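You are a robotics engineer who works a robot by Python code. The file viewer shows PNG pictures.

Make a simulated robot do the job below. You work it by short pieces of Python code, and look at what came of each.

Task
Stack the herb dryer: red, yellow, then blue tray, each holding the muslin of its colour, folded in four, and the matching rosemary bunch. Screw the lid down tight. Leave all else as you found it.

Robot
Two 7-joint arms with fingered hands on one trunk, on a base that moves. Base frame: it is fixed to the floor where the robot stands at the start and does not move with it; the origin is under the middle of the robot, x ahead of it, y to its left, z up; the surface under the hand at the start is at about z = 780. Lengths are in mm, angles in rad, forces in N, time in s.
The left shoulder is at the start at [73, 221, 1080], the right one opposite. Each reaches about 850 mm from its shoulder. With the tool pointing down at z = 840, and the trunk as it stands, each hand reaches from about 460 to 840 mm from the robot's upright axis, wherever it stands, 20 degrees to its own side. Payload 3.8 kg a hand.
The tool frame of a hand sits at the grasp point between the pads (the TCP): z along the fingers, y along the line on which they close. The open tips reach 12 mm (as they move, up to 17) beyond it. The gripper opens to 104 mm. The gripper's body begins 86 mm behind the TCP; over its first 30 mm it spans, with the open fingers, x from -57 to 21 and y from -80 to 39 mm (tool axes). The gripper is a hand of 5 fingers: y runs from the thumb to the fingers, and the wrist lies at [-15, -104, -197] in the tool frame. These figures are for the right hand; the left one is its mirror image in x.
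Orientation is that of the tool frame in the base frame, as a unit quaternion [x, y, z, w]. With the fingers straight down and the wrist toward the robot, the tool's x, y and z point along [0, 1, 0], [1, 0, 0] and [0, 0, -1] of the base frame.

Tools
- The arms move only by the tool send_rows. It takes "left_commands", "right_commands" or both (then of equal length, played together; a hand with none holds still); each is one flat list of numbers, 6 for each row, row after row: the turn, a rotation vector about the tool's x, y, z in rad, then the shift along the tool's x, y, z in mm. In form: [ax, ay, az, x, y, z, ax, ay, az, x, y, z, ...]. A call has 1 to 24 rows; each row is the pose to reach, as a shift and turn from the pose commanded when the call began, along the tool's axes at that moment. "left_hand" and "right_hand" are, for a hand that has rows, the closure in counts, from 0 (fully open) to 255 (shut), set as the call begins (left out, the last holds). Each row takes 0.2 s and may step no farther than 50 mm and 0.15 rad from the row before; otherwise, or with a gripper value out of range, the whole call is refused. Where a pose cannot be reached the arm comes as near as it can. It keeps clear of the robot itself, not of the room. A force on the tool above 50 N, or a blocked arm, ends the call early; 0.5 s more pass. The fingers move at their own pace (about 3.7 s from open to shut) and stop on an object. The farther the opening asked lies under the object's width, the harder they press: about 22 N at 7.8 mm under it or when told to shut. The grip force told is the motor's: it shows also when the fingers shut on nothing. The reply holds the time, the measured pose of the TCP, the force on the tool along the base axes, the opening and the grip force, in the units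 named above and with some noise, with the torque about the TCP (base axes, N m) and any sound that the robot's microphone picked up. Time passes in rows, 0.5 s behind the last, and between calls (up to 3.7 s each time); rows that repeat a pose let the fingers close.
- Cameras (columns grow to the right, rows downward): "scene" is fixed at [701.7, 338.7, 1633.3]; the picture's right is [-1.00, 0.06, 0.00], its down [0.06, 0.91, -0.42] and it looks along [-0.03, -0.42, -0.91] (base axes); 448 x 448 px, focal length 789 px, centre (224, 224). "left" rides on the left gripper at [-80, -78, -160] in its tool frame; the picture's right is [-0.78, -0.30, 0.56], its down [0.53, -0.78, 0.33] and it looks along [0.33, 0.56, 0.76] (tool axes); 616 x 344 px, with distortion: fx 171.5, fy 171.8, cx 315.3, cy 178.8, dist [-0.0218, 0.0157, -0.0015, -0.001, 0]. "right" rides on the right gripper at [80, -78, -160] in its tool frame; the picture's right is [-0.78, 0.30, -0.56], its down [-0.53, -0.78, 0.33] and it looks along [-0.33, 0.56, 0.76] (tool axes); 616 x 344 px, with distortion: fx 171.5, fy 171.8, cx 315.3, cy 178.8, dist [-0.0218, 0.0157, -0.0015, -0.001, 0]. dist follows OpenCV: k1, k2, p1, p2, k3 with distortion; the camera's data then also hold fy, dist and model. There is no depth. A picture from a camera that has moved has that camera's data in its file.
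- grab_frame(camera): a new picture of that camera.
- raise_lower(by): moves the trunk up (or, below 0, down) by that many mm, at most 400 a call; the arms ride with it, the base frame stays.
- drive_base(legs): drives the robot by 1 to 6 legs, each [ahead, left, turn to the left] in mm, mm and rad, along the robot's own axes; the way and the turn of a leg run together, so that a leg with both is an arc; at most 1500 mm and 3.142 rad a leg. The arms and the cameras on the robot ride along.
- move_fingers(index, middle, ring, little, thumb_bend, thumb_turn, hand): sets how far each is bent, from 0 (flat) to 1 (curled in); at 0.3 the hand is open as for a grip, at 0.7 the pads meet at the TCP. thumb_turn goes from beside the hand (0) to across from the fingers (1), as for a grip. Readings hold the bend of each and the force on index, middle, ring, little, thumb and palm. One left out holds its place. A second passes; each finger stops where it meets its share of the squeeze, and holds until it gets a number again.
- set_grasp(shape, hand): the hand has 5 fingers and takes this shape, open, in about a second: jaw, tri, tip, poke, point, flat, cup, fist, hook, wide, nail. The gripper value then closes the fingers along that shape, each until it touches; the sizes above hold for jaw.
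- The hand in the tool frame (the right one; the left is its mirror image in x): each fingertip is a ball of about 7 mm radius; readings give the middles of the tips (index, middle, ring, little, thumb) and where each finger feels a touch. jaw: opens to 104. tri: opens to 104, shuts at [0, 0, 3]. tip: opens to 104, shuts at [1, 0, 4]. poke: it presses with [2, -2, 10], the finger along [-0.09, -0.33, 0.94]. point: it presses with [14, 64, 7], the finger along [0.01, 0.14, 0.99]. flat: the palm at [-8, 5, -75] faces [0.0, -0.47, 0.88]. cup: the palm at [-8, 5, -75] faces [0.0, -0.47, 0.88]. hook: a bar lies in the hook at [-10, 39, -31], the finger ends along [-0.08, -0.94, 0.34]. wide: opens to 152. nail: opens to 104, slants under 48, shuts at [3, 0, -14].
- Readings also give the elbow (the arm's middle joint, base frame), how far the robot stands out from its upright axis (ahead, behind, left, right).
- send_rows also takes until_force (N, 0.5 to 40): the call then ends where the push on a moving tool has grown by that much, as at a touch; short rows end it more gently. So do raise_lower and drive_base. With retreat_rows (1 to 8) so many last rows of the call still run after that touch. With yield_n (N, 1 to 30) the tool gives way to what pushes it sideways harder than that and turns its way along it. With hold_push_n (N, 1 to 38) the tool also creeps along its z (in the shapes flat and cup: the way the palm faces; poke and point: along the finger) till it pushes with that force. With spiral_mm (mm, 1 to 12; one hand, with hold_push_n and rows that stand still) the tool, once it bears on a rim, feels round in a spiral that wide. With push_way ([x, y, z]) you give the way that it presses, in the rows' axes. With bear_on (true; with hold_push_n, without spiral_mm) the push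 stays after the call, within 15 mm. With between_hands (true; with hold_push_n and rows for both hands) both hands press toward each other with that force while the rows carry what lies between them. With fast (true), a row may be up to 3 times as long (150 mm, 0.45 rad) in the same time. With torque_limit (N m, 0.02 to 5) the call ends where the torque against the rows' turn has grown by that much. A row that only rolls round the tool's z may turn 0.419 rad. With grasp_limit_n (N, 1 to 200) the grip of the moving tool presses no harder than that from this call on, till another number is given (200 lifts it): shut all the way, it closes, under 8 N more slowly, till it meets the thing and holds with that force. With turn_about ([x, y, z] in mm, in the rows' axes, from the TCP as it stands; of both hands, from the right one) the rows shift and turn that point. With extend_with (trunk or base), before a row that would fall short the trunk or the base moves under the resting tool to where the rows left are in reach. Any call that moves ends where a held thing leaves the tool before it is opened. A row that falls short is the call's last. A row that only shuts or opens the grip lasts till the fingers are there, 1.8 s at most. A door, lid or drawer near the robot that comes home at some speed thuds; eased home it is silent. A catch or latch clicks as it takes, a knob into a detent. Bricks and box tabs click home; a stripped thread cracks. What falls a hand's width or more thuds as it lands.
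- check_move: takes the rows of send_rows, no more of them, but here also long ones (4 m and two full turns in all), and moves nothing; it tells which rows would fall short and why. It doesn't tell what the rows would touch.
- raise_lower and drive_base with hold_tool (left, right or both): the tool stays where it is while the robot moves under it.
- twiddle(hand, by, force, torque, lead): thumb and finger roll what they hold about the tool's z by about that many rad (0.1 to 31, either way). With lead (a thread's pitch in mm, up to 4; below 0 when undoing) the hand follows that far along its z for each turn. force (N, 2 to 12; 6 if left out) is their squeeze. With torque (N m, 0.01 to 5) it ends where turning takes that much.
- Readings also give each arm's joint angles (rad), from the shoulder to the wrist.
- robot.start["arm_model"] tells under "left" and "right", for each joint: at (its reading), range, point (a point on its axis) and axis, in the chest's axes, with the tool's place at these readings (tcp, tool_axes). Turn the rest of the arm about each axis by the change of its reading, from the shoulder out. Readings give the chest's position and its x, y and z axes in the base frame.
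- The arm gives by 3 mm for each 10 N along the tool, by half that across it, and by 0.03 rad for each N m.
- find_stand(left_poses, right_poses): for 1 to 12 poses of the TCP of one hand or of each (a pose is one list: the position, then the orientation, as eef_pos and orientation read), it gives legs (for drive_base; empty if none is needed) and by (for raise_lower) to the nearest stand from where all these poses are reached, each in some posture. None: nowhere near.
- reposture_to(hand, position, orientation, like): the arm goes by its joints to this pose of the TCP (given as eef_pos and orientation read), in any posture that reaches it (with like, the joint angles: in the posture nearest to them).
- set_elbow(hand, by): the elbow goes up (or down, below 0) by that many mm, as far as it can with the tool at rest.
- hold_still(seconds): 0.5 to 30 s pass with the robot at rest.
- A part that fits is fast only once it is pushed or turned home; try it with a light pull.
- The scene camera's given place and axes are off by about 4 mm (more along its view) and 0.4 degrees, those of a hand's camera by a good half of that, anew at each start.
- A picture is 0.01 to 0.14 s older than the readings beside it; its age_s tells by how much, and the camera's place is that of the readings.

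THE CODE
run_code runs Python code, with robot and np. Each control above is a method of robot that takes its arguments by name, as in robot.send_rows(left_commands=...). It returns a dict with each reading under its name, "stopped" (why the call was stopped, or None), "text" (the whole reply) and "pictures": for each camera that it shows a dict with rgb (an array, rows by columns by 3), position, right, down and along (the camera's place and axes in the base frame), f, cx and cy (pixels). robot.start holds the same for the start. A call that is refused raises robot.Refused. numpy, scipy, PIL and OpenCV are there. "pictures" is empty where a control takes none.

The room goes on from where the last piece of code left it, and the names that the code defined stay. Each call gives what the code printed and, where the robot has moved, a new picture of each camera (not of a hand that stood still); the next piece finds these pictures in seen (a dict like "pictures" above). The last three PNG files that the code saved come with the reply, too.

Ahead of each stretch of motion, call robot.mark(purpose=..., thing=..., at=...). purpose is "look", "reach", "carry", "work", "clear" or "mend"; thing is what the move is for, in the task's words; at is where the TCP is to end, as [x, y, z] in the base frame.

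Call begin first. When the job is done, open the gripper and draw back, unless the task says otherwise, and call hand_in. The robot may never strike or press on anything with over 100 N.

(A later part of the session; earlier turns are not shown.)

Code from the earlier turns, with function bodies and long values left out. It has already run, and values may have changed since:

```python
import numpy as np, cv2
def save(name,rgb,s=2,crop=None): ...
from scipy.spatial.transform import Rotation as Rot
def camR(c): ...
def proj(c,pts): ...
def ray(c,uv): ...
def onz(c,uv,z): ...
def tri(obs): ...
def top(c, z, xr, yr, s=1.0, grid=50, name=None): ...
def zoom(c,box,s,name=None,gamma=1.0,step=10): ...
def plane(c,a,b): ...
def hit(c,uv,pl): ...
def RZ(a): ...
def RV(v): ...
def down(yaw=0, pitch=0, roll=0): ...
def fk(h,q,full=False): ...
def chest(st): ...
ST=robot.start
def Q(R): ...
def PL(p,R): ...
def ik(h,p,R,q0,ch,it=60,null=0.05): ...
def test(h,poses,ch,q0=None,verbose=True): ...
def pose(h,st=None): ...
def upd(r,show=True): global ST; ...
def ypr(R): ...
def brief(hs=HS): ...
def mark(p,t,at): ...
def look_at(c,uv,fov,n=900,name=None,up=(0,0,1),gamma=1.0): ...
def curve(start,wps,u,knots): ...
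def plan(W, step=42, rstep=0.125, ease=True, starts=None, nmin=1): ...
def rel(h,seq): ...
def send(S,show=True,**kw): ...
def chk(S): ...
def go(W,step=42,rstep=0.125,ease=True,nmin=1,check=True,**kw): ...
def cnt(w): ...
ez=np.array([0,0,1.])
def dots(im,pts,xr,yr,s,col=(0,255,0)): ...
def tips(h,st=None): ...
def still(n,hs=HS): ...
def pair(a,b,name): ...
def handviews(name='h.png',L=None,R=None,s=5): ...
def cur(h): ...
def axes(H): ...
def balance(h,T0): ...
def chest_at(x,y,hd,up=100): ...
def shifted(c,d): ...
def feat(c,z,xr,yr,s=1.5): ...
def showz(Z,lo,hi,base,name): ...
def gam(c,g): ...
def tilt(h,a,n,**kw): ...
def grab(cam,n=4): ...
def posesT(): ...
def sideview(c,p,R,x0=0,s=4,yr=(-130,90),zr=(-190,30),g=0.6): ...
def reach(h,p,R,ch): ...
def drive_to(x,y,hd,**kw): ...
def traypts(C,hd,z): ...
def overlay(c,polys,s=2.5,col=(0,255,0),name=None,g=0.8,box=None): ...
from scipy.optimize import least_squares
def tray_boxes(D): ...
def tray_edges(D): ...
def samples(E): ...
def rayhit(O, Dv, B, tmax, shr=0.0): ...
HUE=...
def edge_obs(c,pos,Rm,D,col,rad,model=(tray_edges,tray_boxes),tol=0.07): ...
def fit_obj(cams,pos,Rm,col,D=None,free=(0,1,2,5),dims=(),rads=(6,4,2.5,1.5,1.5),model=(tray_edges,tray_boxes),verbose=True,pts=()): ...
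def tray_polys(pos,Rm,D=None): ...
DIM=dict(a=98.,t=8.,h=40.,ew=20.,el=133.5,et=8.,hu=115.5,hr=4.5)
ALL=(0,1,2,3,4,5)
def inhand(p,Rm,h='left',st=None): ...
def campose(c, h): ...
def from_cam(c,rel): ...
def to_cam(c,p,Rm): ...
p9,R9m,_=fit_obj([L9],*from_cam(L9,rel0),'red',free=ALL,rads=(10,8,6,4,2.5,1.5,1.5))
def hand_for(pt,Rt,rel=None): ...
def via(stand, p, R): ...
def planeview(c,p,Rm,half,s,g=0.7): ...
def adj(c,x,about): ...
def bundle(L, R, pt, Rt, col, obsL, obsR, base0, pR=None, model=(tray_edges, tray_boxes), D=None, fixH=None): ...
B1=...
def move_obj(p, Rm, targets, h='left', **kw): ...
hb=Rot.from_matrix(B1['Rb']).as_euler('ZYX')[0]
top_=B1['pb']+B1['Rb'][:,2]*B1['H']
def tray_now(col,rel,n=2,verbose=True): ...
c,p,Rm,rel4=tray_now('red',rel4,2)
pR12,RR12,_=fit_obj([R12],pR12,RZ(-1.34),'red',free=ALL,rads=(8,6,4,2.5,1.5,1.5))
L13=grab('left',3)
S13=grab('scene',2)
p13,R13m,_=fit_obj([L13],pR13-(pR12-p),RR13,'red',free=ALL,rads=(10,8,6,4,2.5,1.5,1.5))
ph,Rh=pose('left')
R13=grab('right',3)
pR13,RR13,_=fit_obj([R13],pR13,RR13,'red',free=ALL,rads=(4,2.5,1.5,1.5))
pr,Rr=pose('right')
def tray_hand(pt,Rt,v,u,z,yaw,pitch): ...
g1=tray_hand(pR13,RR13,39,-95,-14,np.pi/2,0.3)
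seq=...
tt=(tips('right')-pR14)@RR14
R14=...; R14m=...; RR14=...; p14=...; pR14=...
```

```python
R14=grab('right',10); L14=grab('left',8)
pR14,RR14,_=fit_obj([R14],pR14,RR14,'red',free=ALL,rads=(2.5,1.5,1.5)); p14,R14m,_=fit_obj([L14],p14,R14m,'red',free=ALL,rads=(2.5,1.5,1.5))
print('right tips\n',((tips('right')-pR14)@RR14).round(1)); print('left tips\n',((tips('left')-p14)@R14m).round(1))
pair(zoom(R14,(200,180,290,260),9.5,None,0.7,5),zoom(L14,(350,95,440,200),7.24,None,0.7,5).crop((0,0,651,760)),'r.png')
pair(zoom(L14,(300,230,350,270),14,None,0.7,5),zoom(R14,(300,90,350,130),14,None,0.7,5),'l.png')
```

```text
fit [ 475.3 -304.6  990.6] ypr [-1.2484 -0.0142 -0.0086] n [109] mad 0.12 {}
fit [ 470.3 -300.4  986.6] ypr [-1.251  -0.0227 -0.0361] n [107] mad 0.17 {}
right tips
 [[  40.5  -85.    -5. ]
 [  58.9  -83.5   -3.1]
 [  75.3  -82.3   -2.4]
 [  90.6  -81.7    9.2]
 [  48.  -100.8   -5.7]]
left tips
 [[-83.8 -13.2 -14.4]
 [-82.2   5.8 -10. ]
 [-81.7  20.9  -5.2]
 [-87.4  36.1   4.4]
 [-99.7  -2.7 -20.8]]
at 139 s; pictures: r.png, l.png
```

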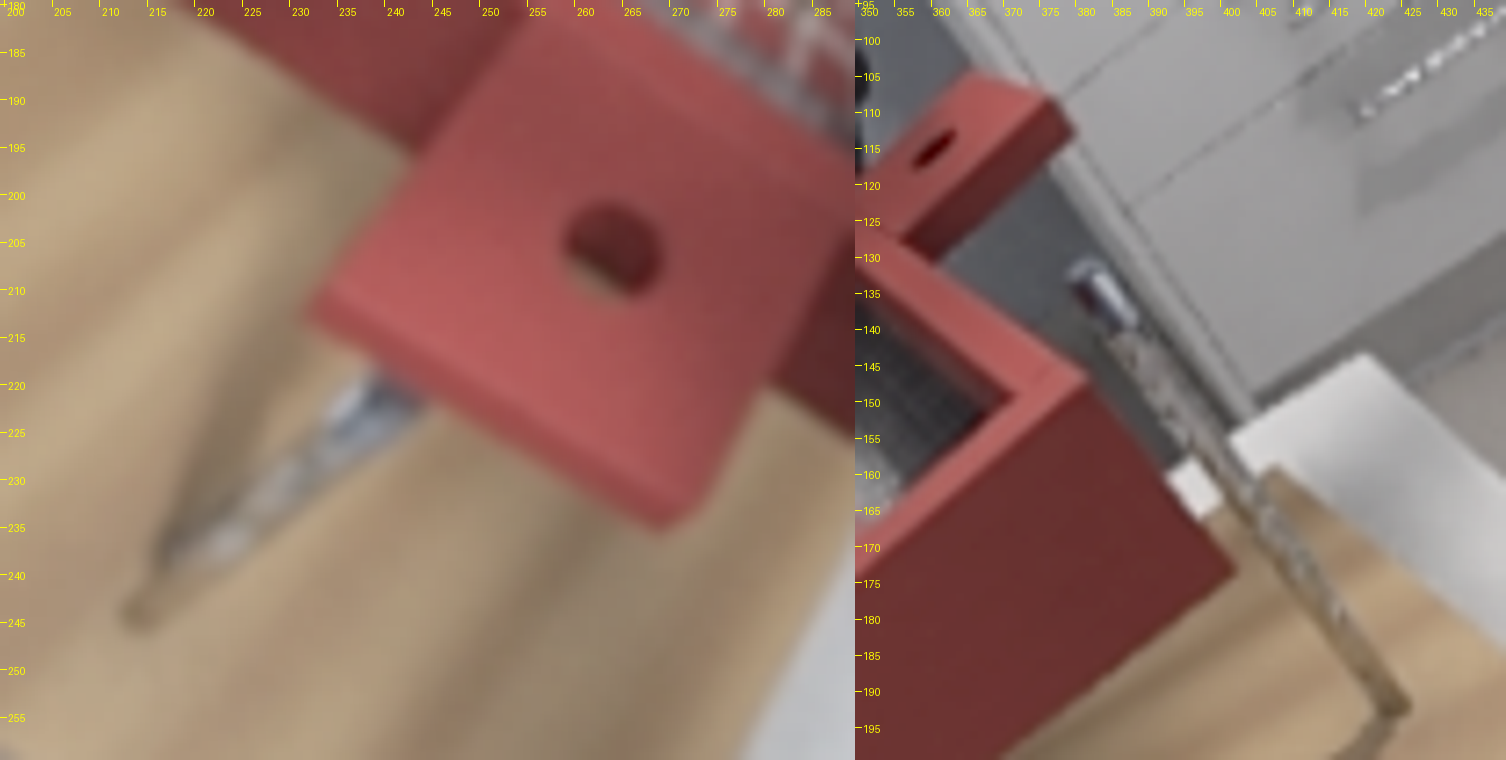

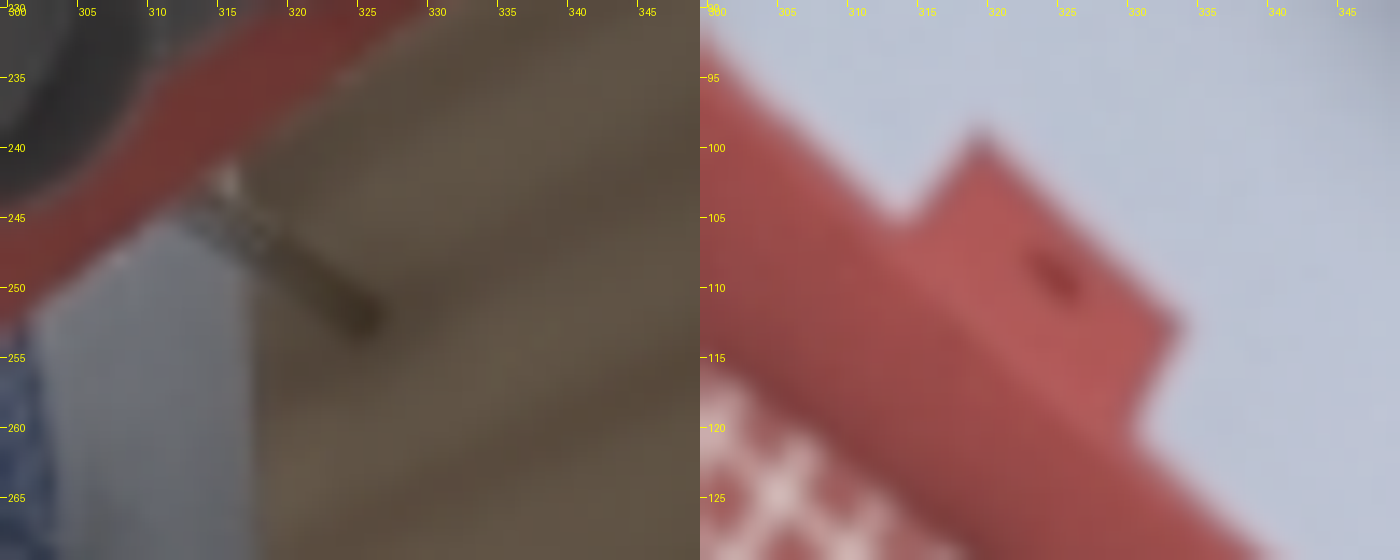

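```python
BD=dict(bl=142.,bw=108.,bt=19.)
def base_boxes(D): return np.array([((-D['bw'],-D['bl'],-D['bt']),(D['bw'],D['bl'],0))],float)
def base_edges(D):
    E=[]; sq=[(1,1),(1,-1),(-1,-1),(-1,1)]
    for i in range(4):
        (x,y),(X,Y_)=sq[i],sq[(i+1)%4]
        for z in (0,-D['bt']): E.append(((x*D['bw'],y*D['bl'],z),(X*D['bw'],Y_*D['bl'],z),30))
    return E
BM=(base_edges,base_boxes)
for c,uv in ((R14,(200,260)),(R14,(160,215)),(L14,(440,230)),(L14,(350,270))): a=c['rgb'][uv[1],uv[0]].astype(float); print((a/a.sum()).round(2))
HUE['wood']=np.array([.44,.335,.225])
def bundle2(L,R,pt,Rt,col,obsL,obsR,base0,pR,model=(tray_edges,tray_boxes),D=None,Hs=None,bfree=True,usebase=True,show=None,hole_z=None):
    D=D or DIM; Pm,_=samples(model[0](D)); about=pt.copy()
    x=np.zeros(22); x[6:9]=pt-pR[0]
    def un(x): return pt+x[:3],RV(x[3:6]/100)@Rt,adj(R,x[6:12],about),base0[0]+x[12:15],RV(np.r_[x[15:17]/100,0])@RZ(base0[1]+x[17]/100),145+x[18],dict(bl=BD['bl']+x[19],bw=BD['bw']+x[20],bt=BD['bt']+x[21])
    oT=[edge_obs(L,pt,Rt,D,col,1.5,model),edge_obs(R,pR[0],pR[1],D,col,1.5,model)]; oB=[np.zeros((0,5))]*2
    def f(x):
        p,Rm,R2,pb,Rb,Hh,Db=un(x); r=[]; Pb,_=samples(base_edges(Db))
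        for c,o,ob in zip((L,R2),oT,oB):
            r.append(((proj(c,p+Pm[o[:,0].astype(int)]@Rm.T)-o[:,1:3])*o[:,3:5]).sum(1)/0.6)
            if len(ob): r.append(((proj(c,pb+Pb[ob[:,0].astype(int)]@Rb.T)-ob[:,1:3])*ob[:,3:5]).sum(1)/0.8)
        for c,ob in((L,obsL),(R2,obsR)):
            for s,kind,uv,sg in ob:
                ft=pb+Rb@[0,s*D['hu'],0]; tp=ft+Rb[:,2]*Hh
                if kind=='foot': r.append((proj(c,ft)-uv)/sg)
                elif kind=='top': r.append((proj(c,tp)-uv)/sg)
                elif kind=='hole': r.append((proj(c,p+Rm@[0,s*D['hu'],0])-uv)/sg)
                else:
                    n=np.cross(ft-c['position'],tp-c['position']); n/=np.linalg.norm(n); r.append([n@ray(c,uv)*171.5/sg])
        r+=[x[6:9]/8,x[9:12]/1.5,x[15:17]/1.0,[(Hh-Hs)/0.5 if Hs else x[18]/10],x[19:22]/(8 if bfree else 0.3)]
        return np.concatenate(r)
    for rad in ((None,4,2,1.5) if usebase else (None,)):
        if rad:
            p,Rm,R2,pb,Rb,Hh,Db=un(x); oB=[]
            for c in (L,R2):
                o=edge_obs(c,pb,Rb,Db,'wood',rad,BM,tol=0.05); Pb,_=samples(base_edges(Db))
                if len(o):
                    O=Rm.T@(c['position']-p); q=(pb+Pb[o[:,0].astype(int)]@Rb.T-p)@Rm
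                    o=o[~np.isfinite(rayhit(O,q-O,model[1](D),1,-3).min(1))]
                oB.append(o)
        sol=least_squares(f,x,loss='cauchy' if rad else 'soft_l1',f_scale=1.5); x=sol.x
    p,Rm,R2,pb,Rb,Hh,Db=un(x); C=np.linalg.inv(sol.jac.T@sol.jac)
    def errs(x):
        p,Rm,R2,pb,Rb,Hh,Db=un(x); return np.concatenate([Rb.T@(p+Rm@[0,s*D['hu'],-D['et']]-pb)-[0,s*D['hu'],Hh] for s in(-1,1)])
    e=errs(x); J=np.array([(errs(x+np.eye(22)[i]*1e-3)-e)/1e-3 for i in range(22)]).T
    print('base',pb.round(1),Rot.from_matrix(Rb).as_euler('ZYX').round(4),'rod %.1f'%Hh,{k:round(float(v),1) for k,v in Db.items()},'n',[len(o) for o in oB],'Rcam',x[6:12].round(1))
    print('tray',p.round(1),Rot.from_matrix(Rm).as_euler('ZYX').round(4))
    print('hole - rod top (v,u,z): near',e[:3].round(1),'far',e[3:].round(1),'sd',np.sqrt(np.diag(J@C@J.T)).round(1))
    print('res',sol.fun[sum(map(len,oT))+sum(map(len,oB)):-12].round(1))
    out=dict(p=p,R=Rm,pb=pb,Rb=Rb,H=Hh,R2=R2,xR=x[6:12],about=about,Db=Db,e=e)
    if show:
        pl=[[pb+Rb@np.array(a),pb+Rb@np.array(b)] for a,b,n in base_edges(Db)]+[[pb+Rb@[0,s*D['hu'],0],pb+Rb@[0,s*D['hu'],Hh+40]] for s in(-1,1)]
        pair(overlay(L,pl,box=(290,80,520,330),s=3.4),overlay(R2,pl,box=(110,80,350,330),s=3.4),show)
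    return out
oL=[(-1,'foot',(423.9,192),0.4),(1,'foot',(325.3,251.7),0.4),(-1,'top',(381.4,131.6),0.4),(-1,'line',(400,157.3),0.4),(-1,'hole',(360.3,115.1),0.2)]
oR=[(-1,'foot',(213.8,244),0.4),(-1,'line',(240.3,221.5),0.3),(-1,'line',(227,232.7),0.4),(-1,'hole',(264,205.7),0.2),(1,'hole',(324.8,109.3),0.3)]
B2=bundle2(L14,R14,p14,R14m,'red',oL,oR,(B1['pb'],hb),(pR14,RR14),show='a.png')
B2b=bundle2(L14,R14,p14,R14m,'red',oL,oR,(B1['pb'],hb),(pR14,RR14),usebase=False)
```

```text
[0.37 0.33 0.3 ]
[0.42 0.33 0.25]
[0.42 0.33 0.25]
[0.42 0.33 0.25]
base [ 461.6 -307.5  806.6] [-1.3256 -0.0055 -0.0094] rod 146.6 {'bl': 141.9, 'bw': 107.4, 'bt': 19.3} n [81, 54] Rcam [-4.7  4.3 -4.1 -1.6  1.9  0.2]
tray [ 470.5 -300.5  986.7] [-1.2479 -0.0246 -0.0344]
hole - rod top (v,u,z): near [ 5.5  8.8 28.5] far [-12.4   8.1  22.8] sd [0.4 0.5 0.7 0.6 0.5 0.9]
res [ 0.4 -0.4  1.2  0.6  0.3 -0.2  0.4  3.1  3.1  1.7  0.3  0.1 -0.7 -0.6  2.1 -0.4  0.6]
base [ 461.6 -307.   807.5] [-1.3304  0.0007 -0.0083] rod 145.9 {'bl': 142.0, 'bw': 108.0, 'bt': 19.0} n [0, 0] Rcam [-4.8  4.3 -4.  -1.6  2.   0.1]
tray [ 470.5 -300.4  986.8] [-1.2486 -0.0244 -0.0355]
hole - rod top (v,u,z): near [ 5.2  9.  28.7] far [-13.6   8.2  22.3] sd [0.5 0.6 0.7 1.4 0.6 1.1]
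res [ 0.8 -0.2  0.3 -0.   0.5 -0.3  0.2  2.8  2.7  1.  -1.   0.  -0.1 -0.7  2.  -0.5  0.5]
at 139 s; pictures: a.png
```

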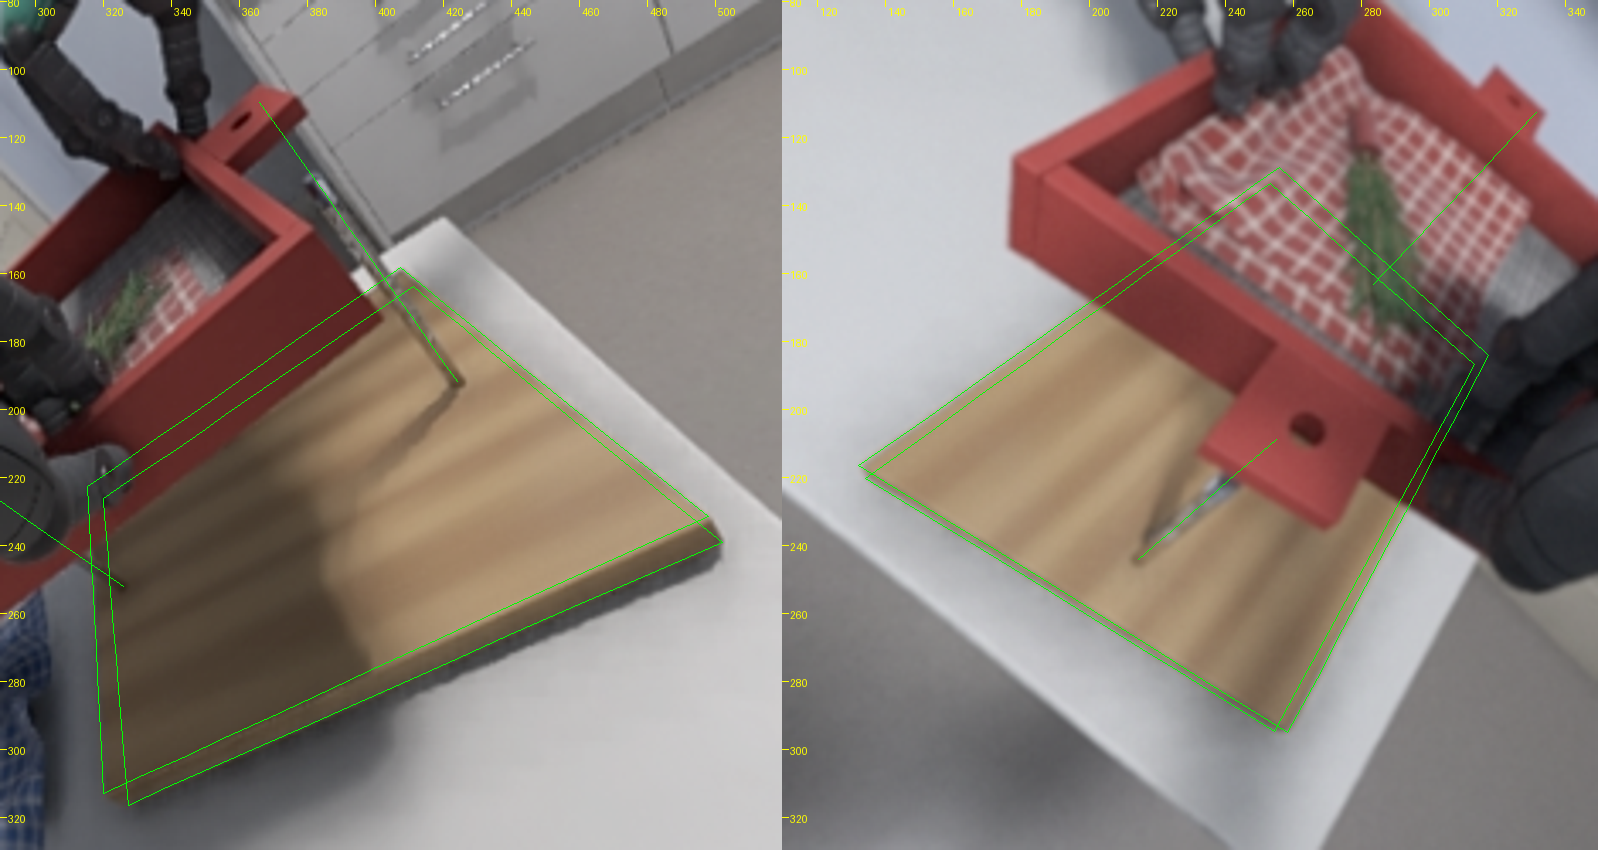

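```python
def two_hand(B,pt,Rt,n,rotL=None,rotR=None,extra=None,**kw):
    M=Rt@B['R'].T; S={}
    for h,ro in(('left',rotL),('right',rotR)):
        p,R=pose(h); q=p if h=='left' else B['about']+RV(B['xR'][3:]/100)@(p-B['about'])+B['xR'][:3]
        d=pt+M@(q-B['p'])-q
        if extra and h in extra: d=d+extra[h]
        rv=Rot.from_matrix(M).as_rotvec() if ro is None else np.asarray(ro,float)
        S[h]=[(p+d*t,RV(rv*t)@R) for t in (np.arange(1,n+1)/n)]
        print(h,'shift',d.round(1),'turn',rv.round(3))
    return send(S,**kw)
def target(B,gap,D=None): return B['pb']+B['Rb'][:,2]*(B['H']+(D or DIM)['et']+gap),B['Rb']
mark('carry','red tray',[437,-217,958])
two_hand(B2,*target(B2,12),4,rotL=[0,0,0],rotR=[0,0,-0.14])
def remeasure(B,col,nL=6,nR=8,model=(tray_edges,tray_boxes),D=None,guess=None):
    L=grab('left',nL); R=grab('right',nR); pt,Rt=guess
    p,Rm,_=fit_obj([L],pt,Rt,col,D=D,free=ALL,rads=(8,6,4,2.5,1.5,1.5),model=model)
    M=RV(B['xR'][3:]/100); pR=B['about']+M.T@(p-B['xR'][:3]-B['about'])
    q,Rq,_=fit_obj([R],pR,M.T@Rm,col,D=D,free=ALL,rads=(8,6,4,2.5,1.5,1.5),model=model)
    return L,R,p,Rm,q,Rq
grab('left',1)
L15,R15,p15,R15m,pR15,RR15=remeasure(B2,'red',guess=target(B2,12))
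pair(zoom(R15,(200,180,290,260),9.5,None,0.7,5),zoom(L15,(355,95,445,200),7.24,None,0.7,5).crop((0,0,651,760)),'r.png')
pair(zoom(L15,(300,235,350,275),10,None,0.7,5),zoom(R15,(290,85,340,125),10,None,0.7,5),'l.png')
```

```text
left shift [ -0.6  -3.  -11.9] turn [0. 0. 0.]
right shift [-13.   -0.4 -16.6] turn [ 0.    0.   -0.14]
t 140.1 stopped: None base [-167.1, -192.6, -0.077]
  l [ 436.5 -217.6  958.6] [-1.403  0.479  0.056] F [1.2, 1.5, -1.6] T [0.26, 0.06, 0.0] w 5.0 g 21.8 [14.6, 2.9, 3.1, 0.0, 21.9, 0.1] el [123.1, 123.0, 1052.1]
  r [ 396.1 -377.3  973.6] [0.276 0.138 0.004] F [-0.8, -1.4, 0.3] T [0.0, 0.03, 0.05] w 3.2 g 22.2 [11.7, 4.3, 2.8, 0.0, 20.2, 0.0] el [20.9, -603.0, 1037.8]
  >> left joints allow a turn about the tool's z of: [0.873, -3.665]
  >> right joints allow a turn about the tool's z of: [2.793, -2.967]
fit [ 463.3 -306.   972.3] ypr [-1.3361 -0.0044 -0.0214] n [120] mad 0.15 {}
fit [ 468.2 -310.   976.2] ypr [-1.3316  0.0067  0.0058] n [115] mad 0.16 {}
at 140 s; pictures: scene, right, left, r.png, l.png
```

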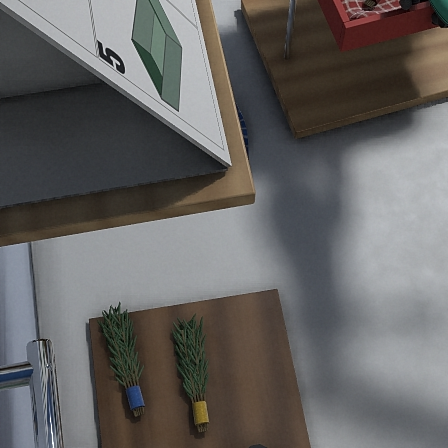

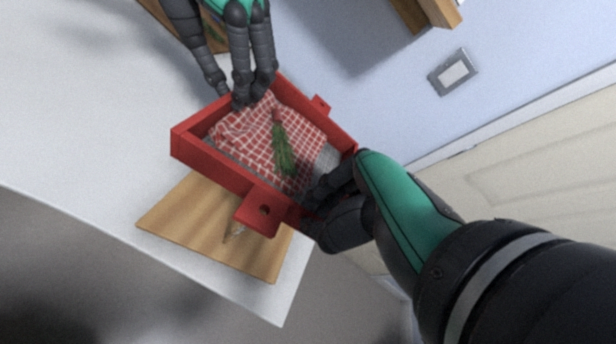

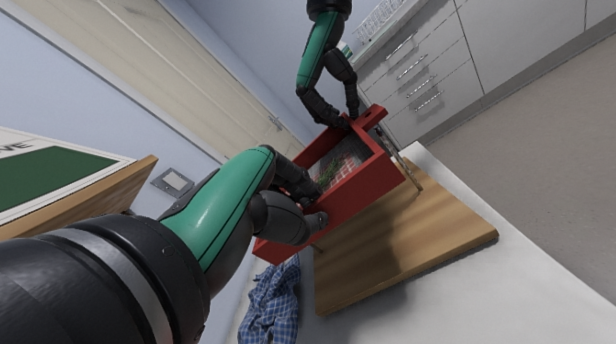

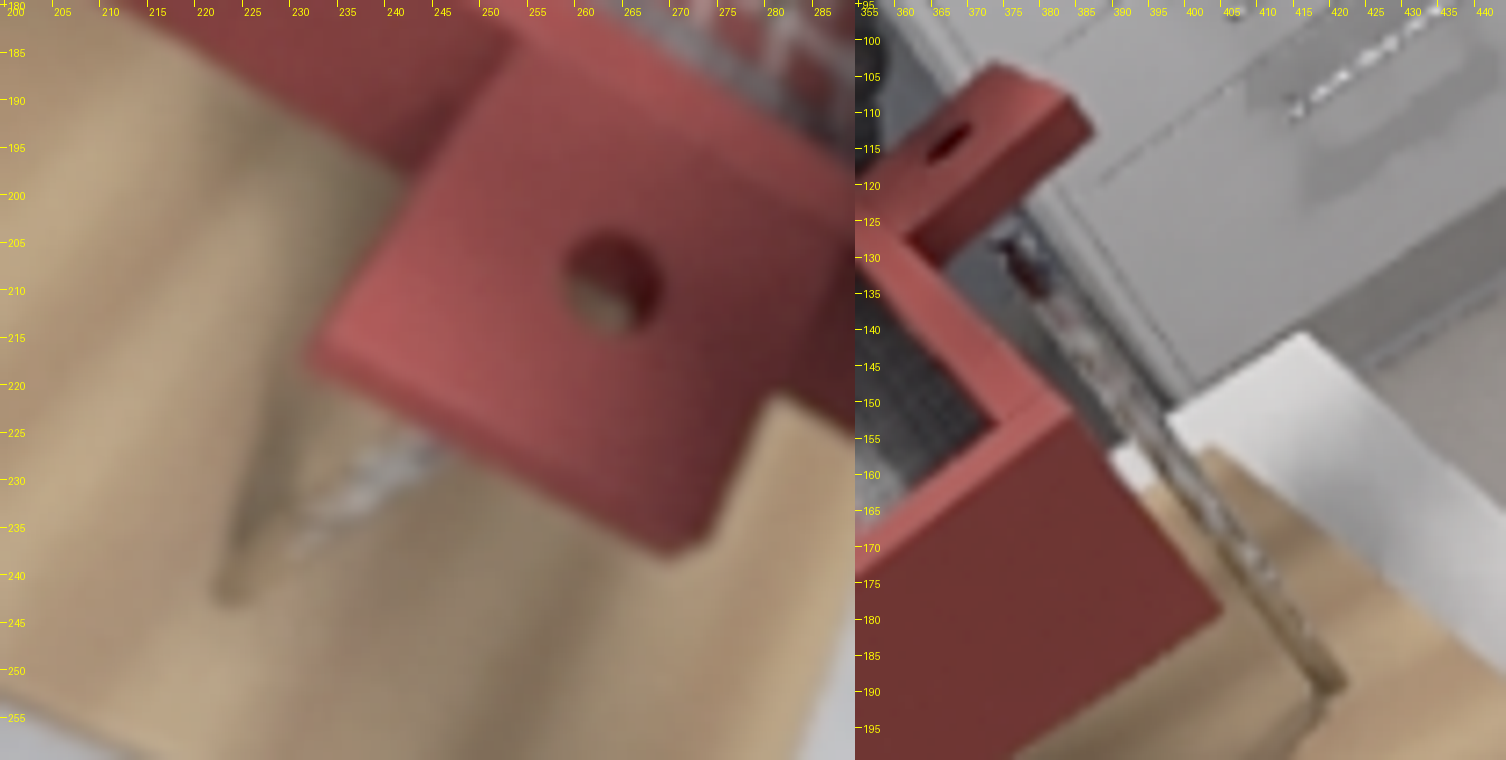

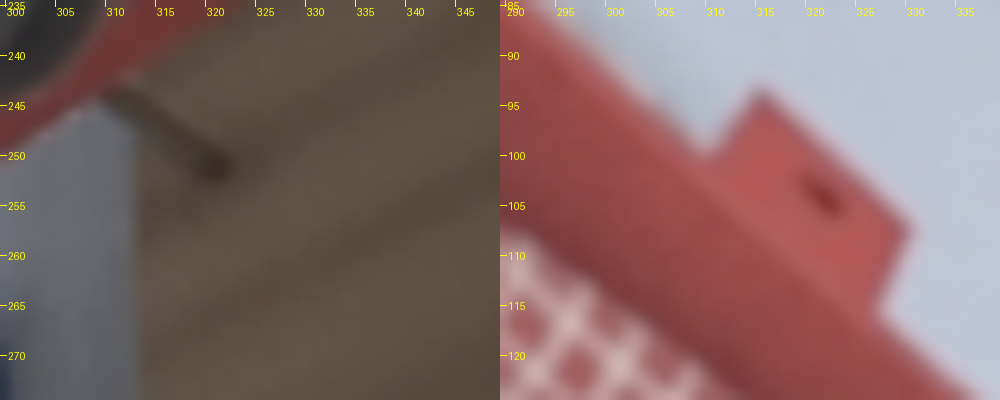

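```python
import inspect
oL=[(-1,'foot',(420.2,188.8),0.8),(-1,'top',(375.5,125.7),1.5),(-1,'line',(395,153.5),0.5),(-1,'hole',(367.4,114.3),0.5),(1,'foot',(321,251),1.0)]
oR=[(-1,'foot',(223.6,241.5),0.8),(-1,'line',(243.5,226.5),0.5),(-1,'line',(235,233),0.5),(-1,'hole',(264.1,209.4),0.5),(1,'hole',(321.6,103.9),0.7)]
B3=bundle2(L15,R15,p15,R15m,'red',oL,oR,(B2['pb'],-1.3256),(pR15,RR15),show='b3.png')
```

```text
base [ 462.1 -307.5  805.3] [-1.3267 -0.0026 -0.0117] rod 148.2 {'bl': 142.3, 'bw': 107.9, 'bt': 17.9} n [79, 50] Rcam [-4.7  4.1 -4.  -1.6  2.1 -0.1]
tray [ 463.4 -306.1  972.4] [-1.3342 -0.0054 -0.0204]
hole - rod top (v,u,z): near [-1.5 -0.4 12. ] far [ 0.3 -0.4 10. ] sd [0.9 0.8 2.3 1.  0.8 2.5]
res [ 0.2  0.1 -0.2  0.2 -0.   1.   1.5  0.6  0.1  0.6  0.  -0.4 -0.3 -0.1 -0.  -0.6  0.4]
at 140 s; pictures: b3.png
```

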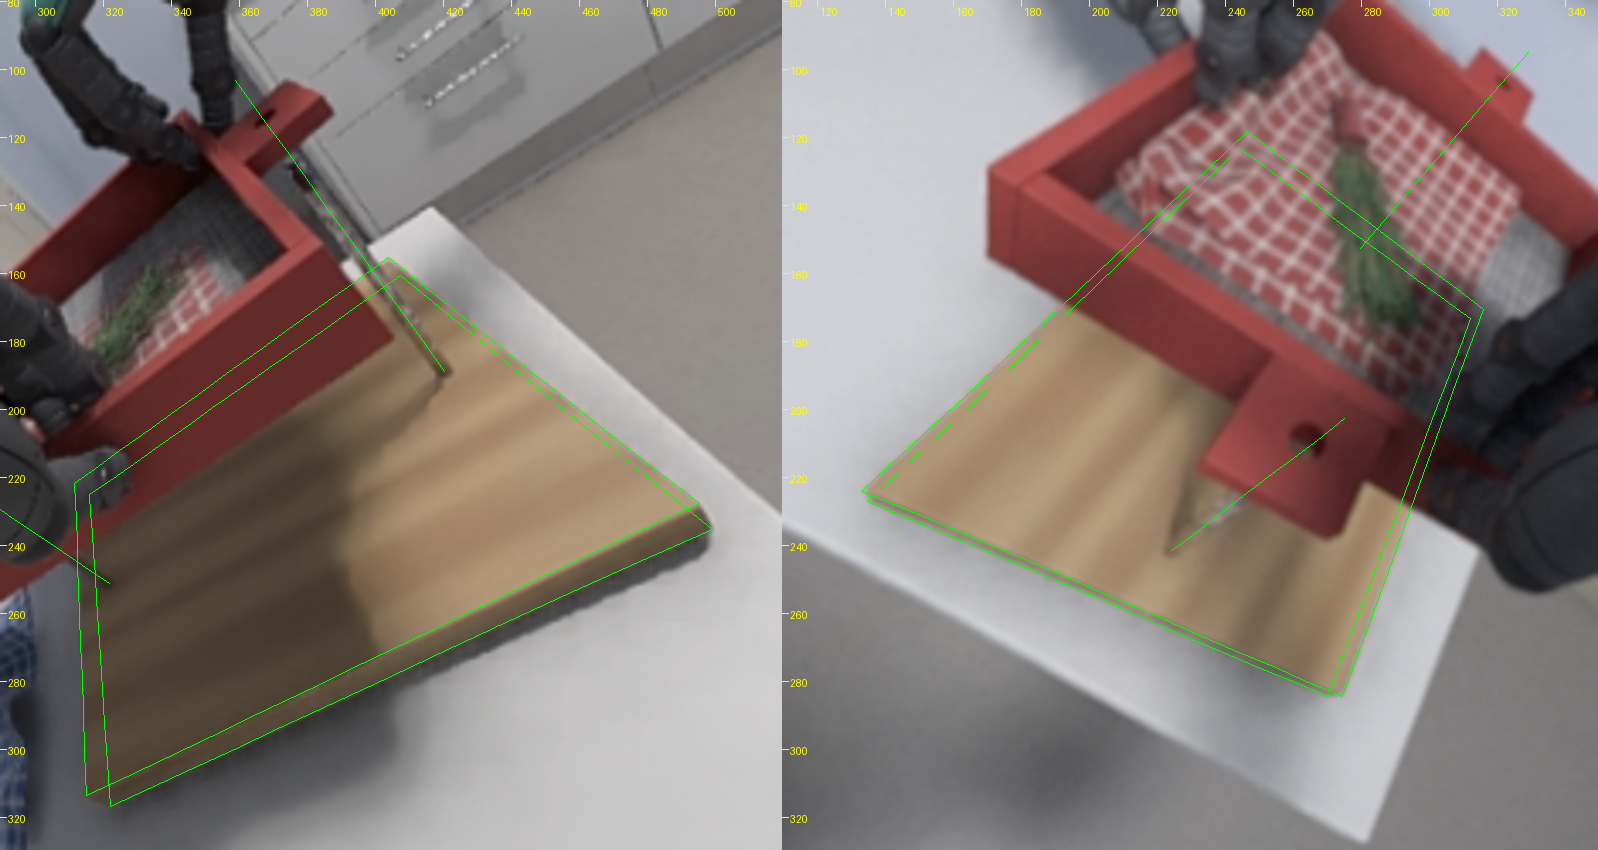

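```python
def two_rows(B,pt,Rt,n,down_by=0,nd=0,extra=None):
    M=Rt@B['R'].T; S={}
    for h in ('left','right'):
        p,R=pose(h); q=p if h=='left' else B['about']+RV(B['xR'][3:]/100)@(p-B['about'])+B['xR'][:3]
        d=pt+M@(q-B['p'])-q
        if extra and h in extra: d=d+extra[h]
        rv=Rot.from_matrix(M).as_rotvec()
        S[h]=[(p+d*t,RV(rv*t)@R) for t in (np.arange(1,n+1)/n)]
        S[h]+=[(p+d-ez*down_by*t,RV(rv)@R) for t in (np.arange(1,nd+1)/max(nd,1))]
        print(h,'shift',d.round(1),'turn',rv.round(3))
    return S
pt_,Rt_=target(B3,6)
S_=two_rows(B3,pt_,Rt_,2,down_by=30,nd=8)
mark('carry','red tray',S_['left'][-1][0])
r=send(S_,until_force=3.5)
print(r['text'][:600])
L16=grab('left',4); R16=grab('right',4)
pair(zoom(L16,(290,70,480,260),4),zoom(R16,(190,70,380,260),4),'a.png')
```

```text
left shift [-0.1 -0.7 -4.8] turn [ 0.005 -0.008  0.008]
right shift [ 0.9 -1.1 -5.8] turn [ 0.005 -0.008  0.008]
t 143.2 stopped: None base [-167.1, -192.6, -0.077]
  l [ 435.7 -218.9  924.8] [-1.4    0.476  0.068] F [1.2, 2.0, -2.0] T [0.22, 0.04, -0.05] w 4.7 g 21.9 [12.4, 2.4, 4.2, 0.0, 20.7, 0.1] el [116.1, 119.1, 1038.0]
  r [ 397.1 -378.7  937.8] [ 0.277  0.146 -0.   ] F [-1.2, -1.3, 0.8] T [-0.02, 0.03, 0.06] w 3.1 g 22.0 [11.2, 4.8, 2.6, 0.1, 19.7, 0.0] el [9.8, -603.0, 1027.0]
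  >> left joints allow a turn about the tool's z of: [0.873, -0.524]
  >> right joints allow a turn about the tool's z of: [1.92, -2.967]
clock: 143.2
left_eef_pos: [435.7, -218.9, 924.8]
left_orientation: [0.967, 0.091, 0.053, 0.232]
left_wrist_force: [1.2, 2.0, -2.0]
left_torque: [0.22, 0.04, -0.05]
left_grip_width: 4.7
left_finger_force: 21.9
left_shape: jaw
left_bend: [0.69, 0.69, 0.69, 0.71, 0.68, 1.0]
left_finger forces: [12.4, 2.4, 4.2, 0.0, 20.7, 0.1]
left_fingertips: [[-6.6, 8.5, 4.0], [12.4, 9.8, 2.4], [27.4, 10.4, -0.3], [42.0, 6.6, -13.1], [1.4, -10.4, 3.1]]
left_touch: [[-7.1, 6.1, 0.8], [12.8, 5.6, 0.4], [26.9, 5.1, -2.5], -, [1.1, -5.6, 4.9]]
left_joint angles: [0.995, 0.473, -0.843, 1.223, 1.792, -0.929, -1.115]
at 143 s; pictures: scene, right, left, a.png
```

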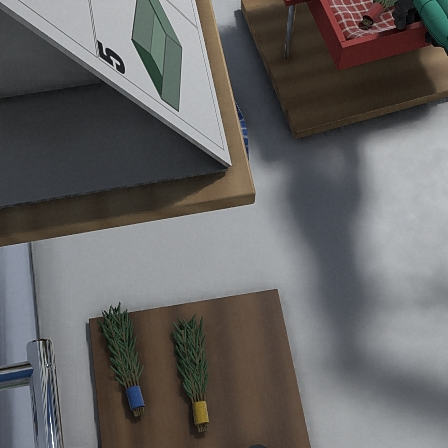

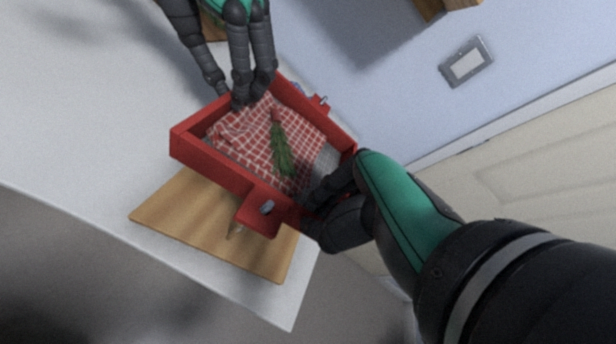

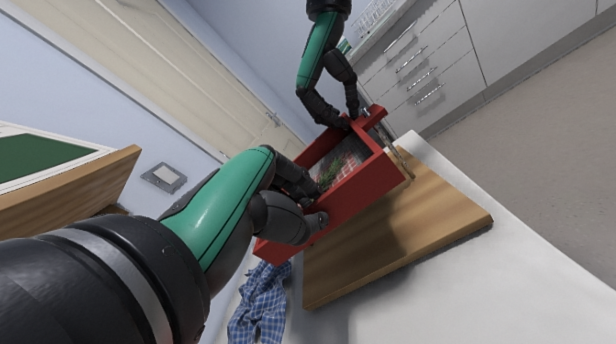

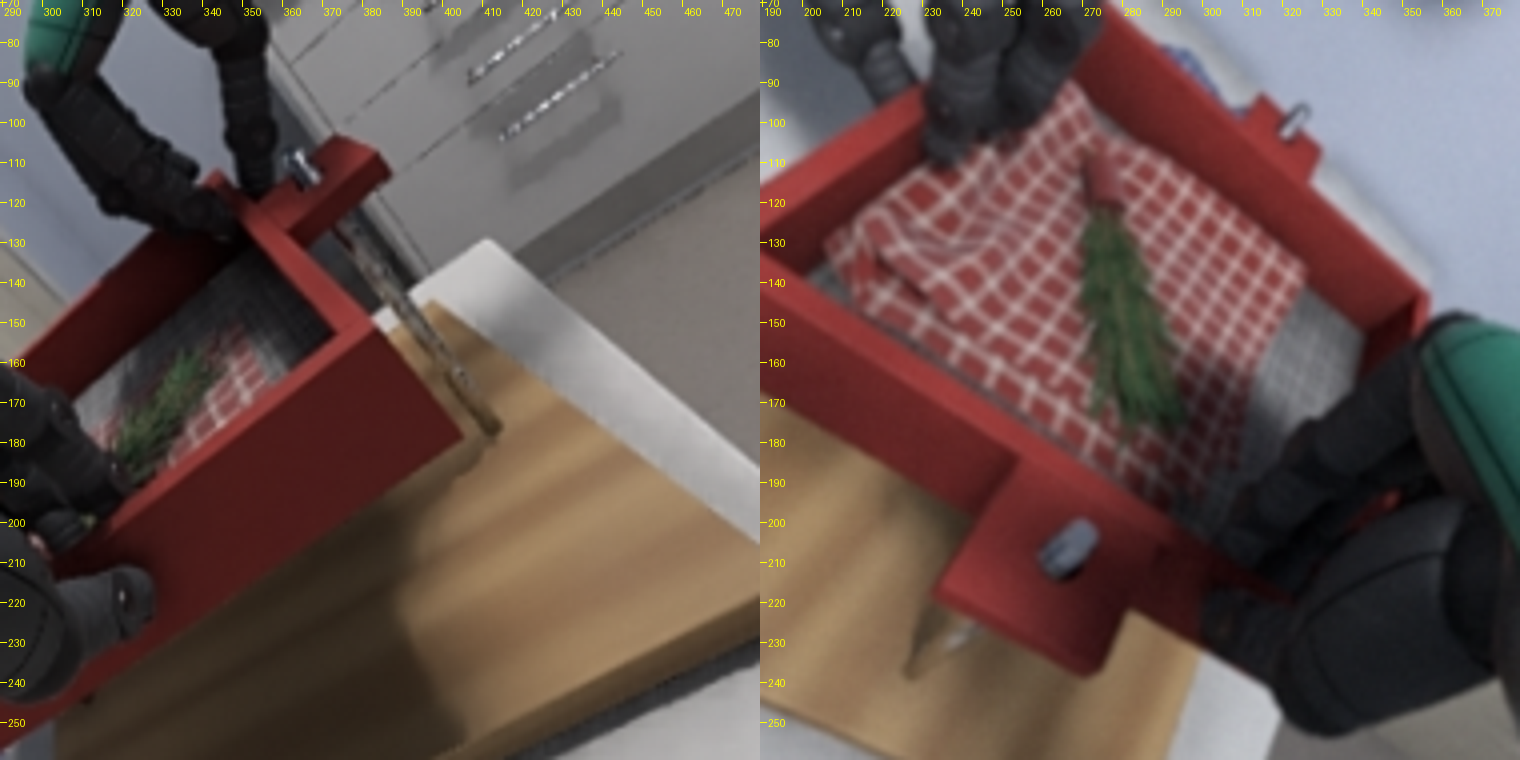

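```python
S_={}
for h in('left','right'):
    p_,R_=pose(h); S_[h]=[(p_-ez*d,R_) for d in np.r_[np.linspace(5,102,20)]]
mark('carry','red tray',S_['left'][-1][0]+ez*10)
r=send(S_,until_force=4)
L17=grab('left',4); R17=grab('right',4); SC17=grab('scene',3)
pair(zoom(L17,(270,60,480,270),3.6),zoom(R17,(150,60,360,270),3.6),'a.png')
```

```text
t 147.5 stopped: stopped in row 18 (left hand): the force on the tool changed by as much as was asked; the commanded pose now lies on the row's line, as far along as the tool got base [-167.1, -192.6, -0.077]
  l [ 436.2 -219.   844.3] [-1.402  0.478  0.068] F [2.0, 2.4, -1.6] T [0.29, 0.02, -0.11] w 5.1 g 22.3 [12.3, 2.0, 4.7, 0.1, 21.0, 0.1] el [108.1, 96.0, 1015.2]
  r [ 397.4 -378.9  857.5] [ 0.282  0.149 -0.001] F [-0.6, -0.4, 0.4] T [-0.1, -0.02, 0.02] w 1.6 g 22.0 [10.5, 5.9, 2.3, 0.0, 18.9, 0.1] el [-7.9, -598.1, 1006.0]
  >> left joints allow a turn about the tool's z of: [0.524, -0.524]
  >> right joints allow a turn about the tool's z of: [2.967, -2.269]
  >> stopped in row 18 (left hand): the force on the tool changed by as much as was asked; the commanded pose now lies on the row's line, as far along as the tool got
at 147 s; pictures: scene, right, left, a.png
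```

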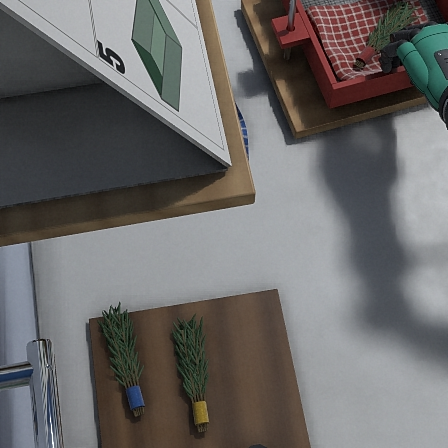

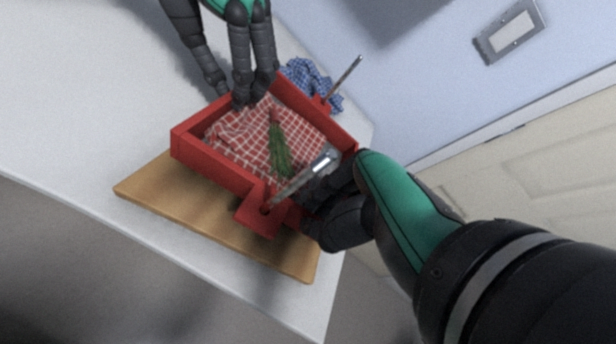

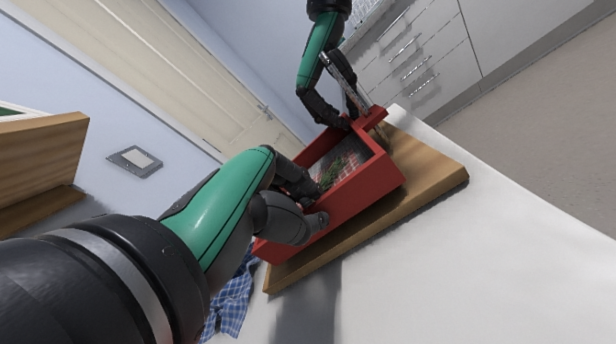

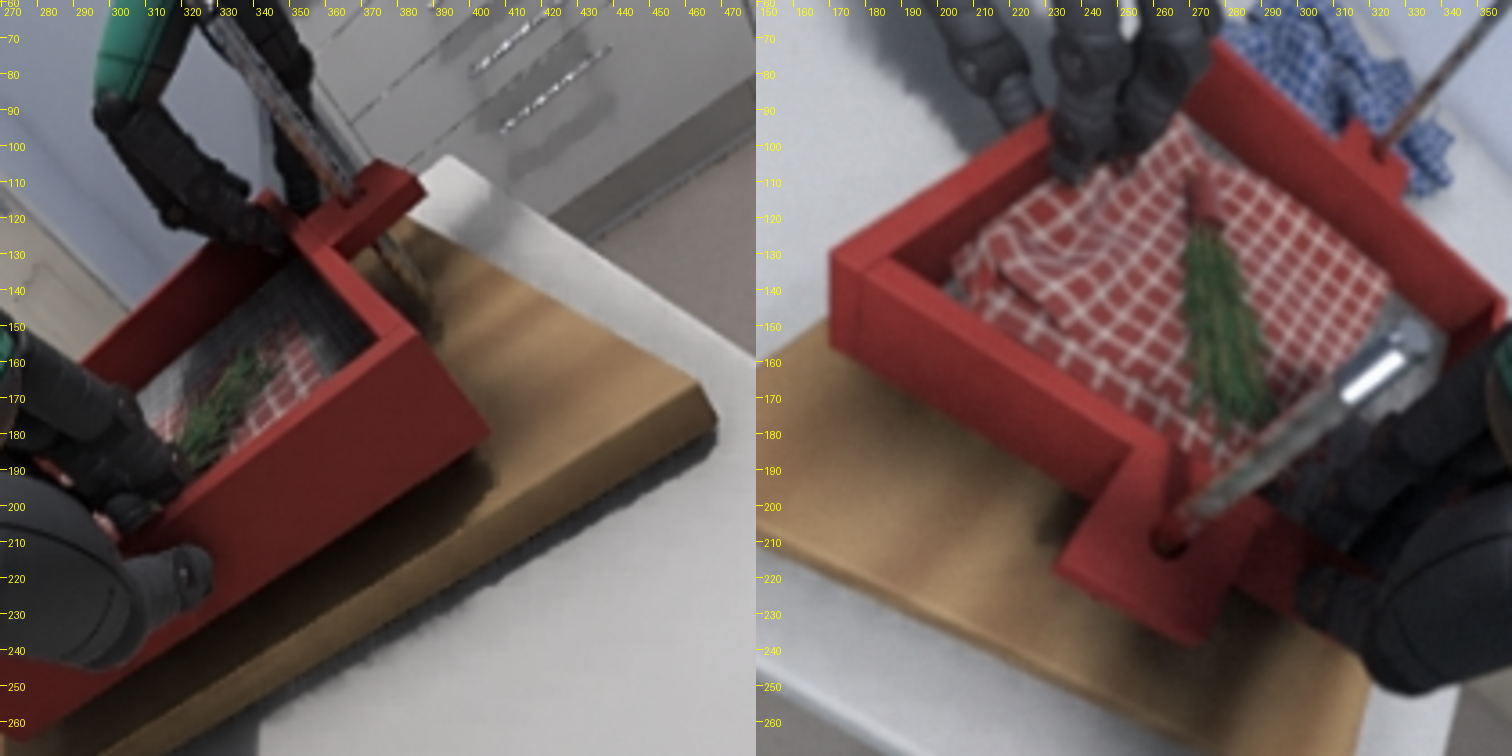

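```python
pg=B3['p']+[0,-1,-115]
p17,R17m,_=fit_obj([L17],pg,B3['Rb'],'red',free=ALL,rads=(8,6,4,2.5,1.5,1.5))
pR17,RR17,_=fit_obj([R17],pg+(pR15-p15),B3['Rb'],'red',free=ALL,rads=(8,6,4,2.5,1.5,1.5))
oL=[(-1,'foot',(386,137),1.5),(-1,'hole',(367,113.5),0.8)]
oR=[(-1,'hole',(264.5,209),0.6),(-1,'top',(330,153),0.8)]
B4=bundle2(L17,R17,p17,R17m,'red',oL,oR,(B3['pb'],-1.3267),(pR17,RR17),show='b3.png')
print(B4['Rb'].T@(B4['p']-B4['pb']), Rot.from_matrix(B4['Rb'].T@B4['R']).as_rotvec())
print(r['text'])
```

```text
fit [ 463.4 -306.8  858.1] ypr [-1.324  -0.0095 -0.0015] n [109] mad 0.14 {}
fit [ 468.4 -311.4  861.9] ypr [-1.3258  0.0006  0.0237] n [108] mad 0.12 {}
base [ 465.  -305.8  802.1] [-1.3243 -0.0062 -0.0101] rod 148.1 {'bl': 144.0, 'bw': 108.7, 'bt': 12.7} n [60, 40] Rcam [-5.1  4.6 -3.7 -1.4  2.1  0.3]
tray [ 463.4 -306.8  858.2] [-1.3231 -0.0088 -0.0011]
hole - rod top (v,u,z): near [   1.1   -2.2 -101. ] far [  0.8  -2.3 -98.9] sd [0.5 1.5 1.3 0.7 1.5 2.1]
res [ 1.5  5.5  1.9  2.6 -1.1  1.4  0.2  0.2]
[ 0.89989143 -2.31787188 56.117974  ] [ 0.00895665 -0.00264978  0.00122076]
clock: 147.5
left_eef_pos: [436.2, -219.0, 844.3]
left_orientation: [0.967, 0.09, 0.053, 0.233]
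left_wrist_force: [2.0, 2.4, -1.6]
left_torque: [0.29, 0.02, -0.11]
left_grip_width: 5.1
left_finger_force: 22.3
left_shape: jaw
left_bend: [0.69, 0.69, 0.69, 0.71, 0.68, 1.0]
left_finger forces: [12.3, 2.0, 4.7, 0.1, 21.0, 0.1]
left_fingertips: [[-6.6, 8.5, 4.0], [11.8, 10.2, 3.2], [27.3, 10.0, -1.2], [42.0, 6.6, -13.1], [0.3, -10.1, 3.2]]
left_touch: [[-6.9, 5.1, 1.4], [10.5, 4.9, -0.2], [27.0, 5.0, -2.2], -, [-0.3, -5.9, 4.5]]
left_joint angles: [0.916, 0.387, -0.841, 1.037, 1.854, -0.901, -1.353]
left_elbow: [108.1, 96.0, 1015.2]
right_eef_pos: [397.4, -378.9, 857.5]
right_orientation: [0.599, 0.797, 0.059, 0.045]
right_wrist_force: [-0.6, -0.4, 0.4]
right_torque: [-0.1, -0.02, 0.02]
right_grip_width: 1.6
right_finger_force: 22.0
right_shape: jaw
right_bend: [0.71, 0.72, 0.71, 0.72, 0.62, 1.0]
right_finger forces: [10.5, 5.9, 2.3, 0.0, 18.9, 0.1]
right_fingertips: [[5.7, 1.8, 3.0], [-12.3, 2.2, 2.9], [-26.6, 2.8, 0.9], [-42.3, 2.2, -11.7], [-0.5, -16.4, 2.6]]
right_touch: [[6.0, -3.1, 3.7], [-12.4, -3.1, 1.5], [-27.0, -2.5, 0.2], -, [0.0, -11.4, 3.5]]
right_joint angles: [0.7, 0.686, -0.759, 1.726, 0.609, -0.976, 0.393]
right_elbow: [-7.9, -598.1, 1006.0]
left joints allow a turn about the tool's z of: [0.524, -0.524]
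right joints allow a turn about the tool's z of: [2.967, -2.269]
trunk travel left (down, up): [-265.0, 191.0]
robot x, y, heading: [-167.1, -192.6, -0.077]
stands out: [660.0, 380.0, 390.0, 470.0]
chest position: [-170.8, -194.8, 1194.2]
chest axes: [[0.9925, -0.074, -0.0971], [0.0744, 0.9972, -0.0002], [0.0968, -0.007, 0.9953]]
stopped in row 18 (left hand): the force on the tool changed by as much as was asked; the commanded pose now lies on the row's line, as far along as the tool got
at 147 s; pictures: b3.png
```

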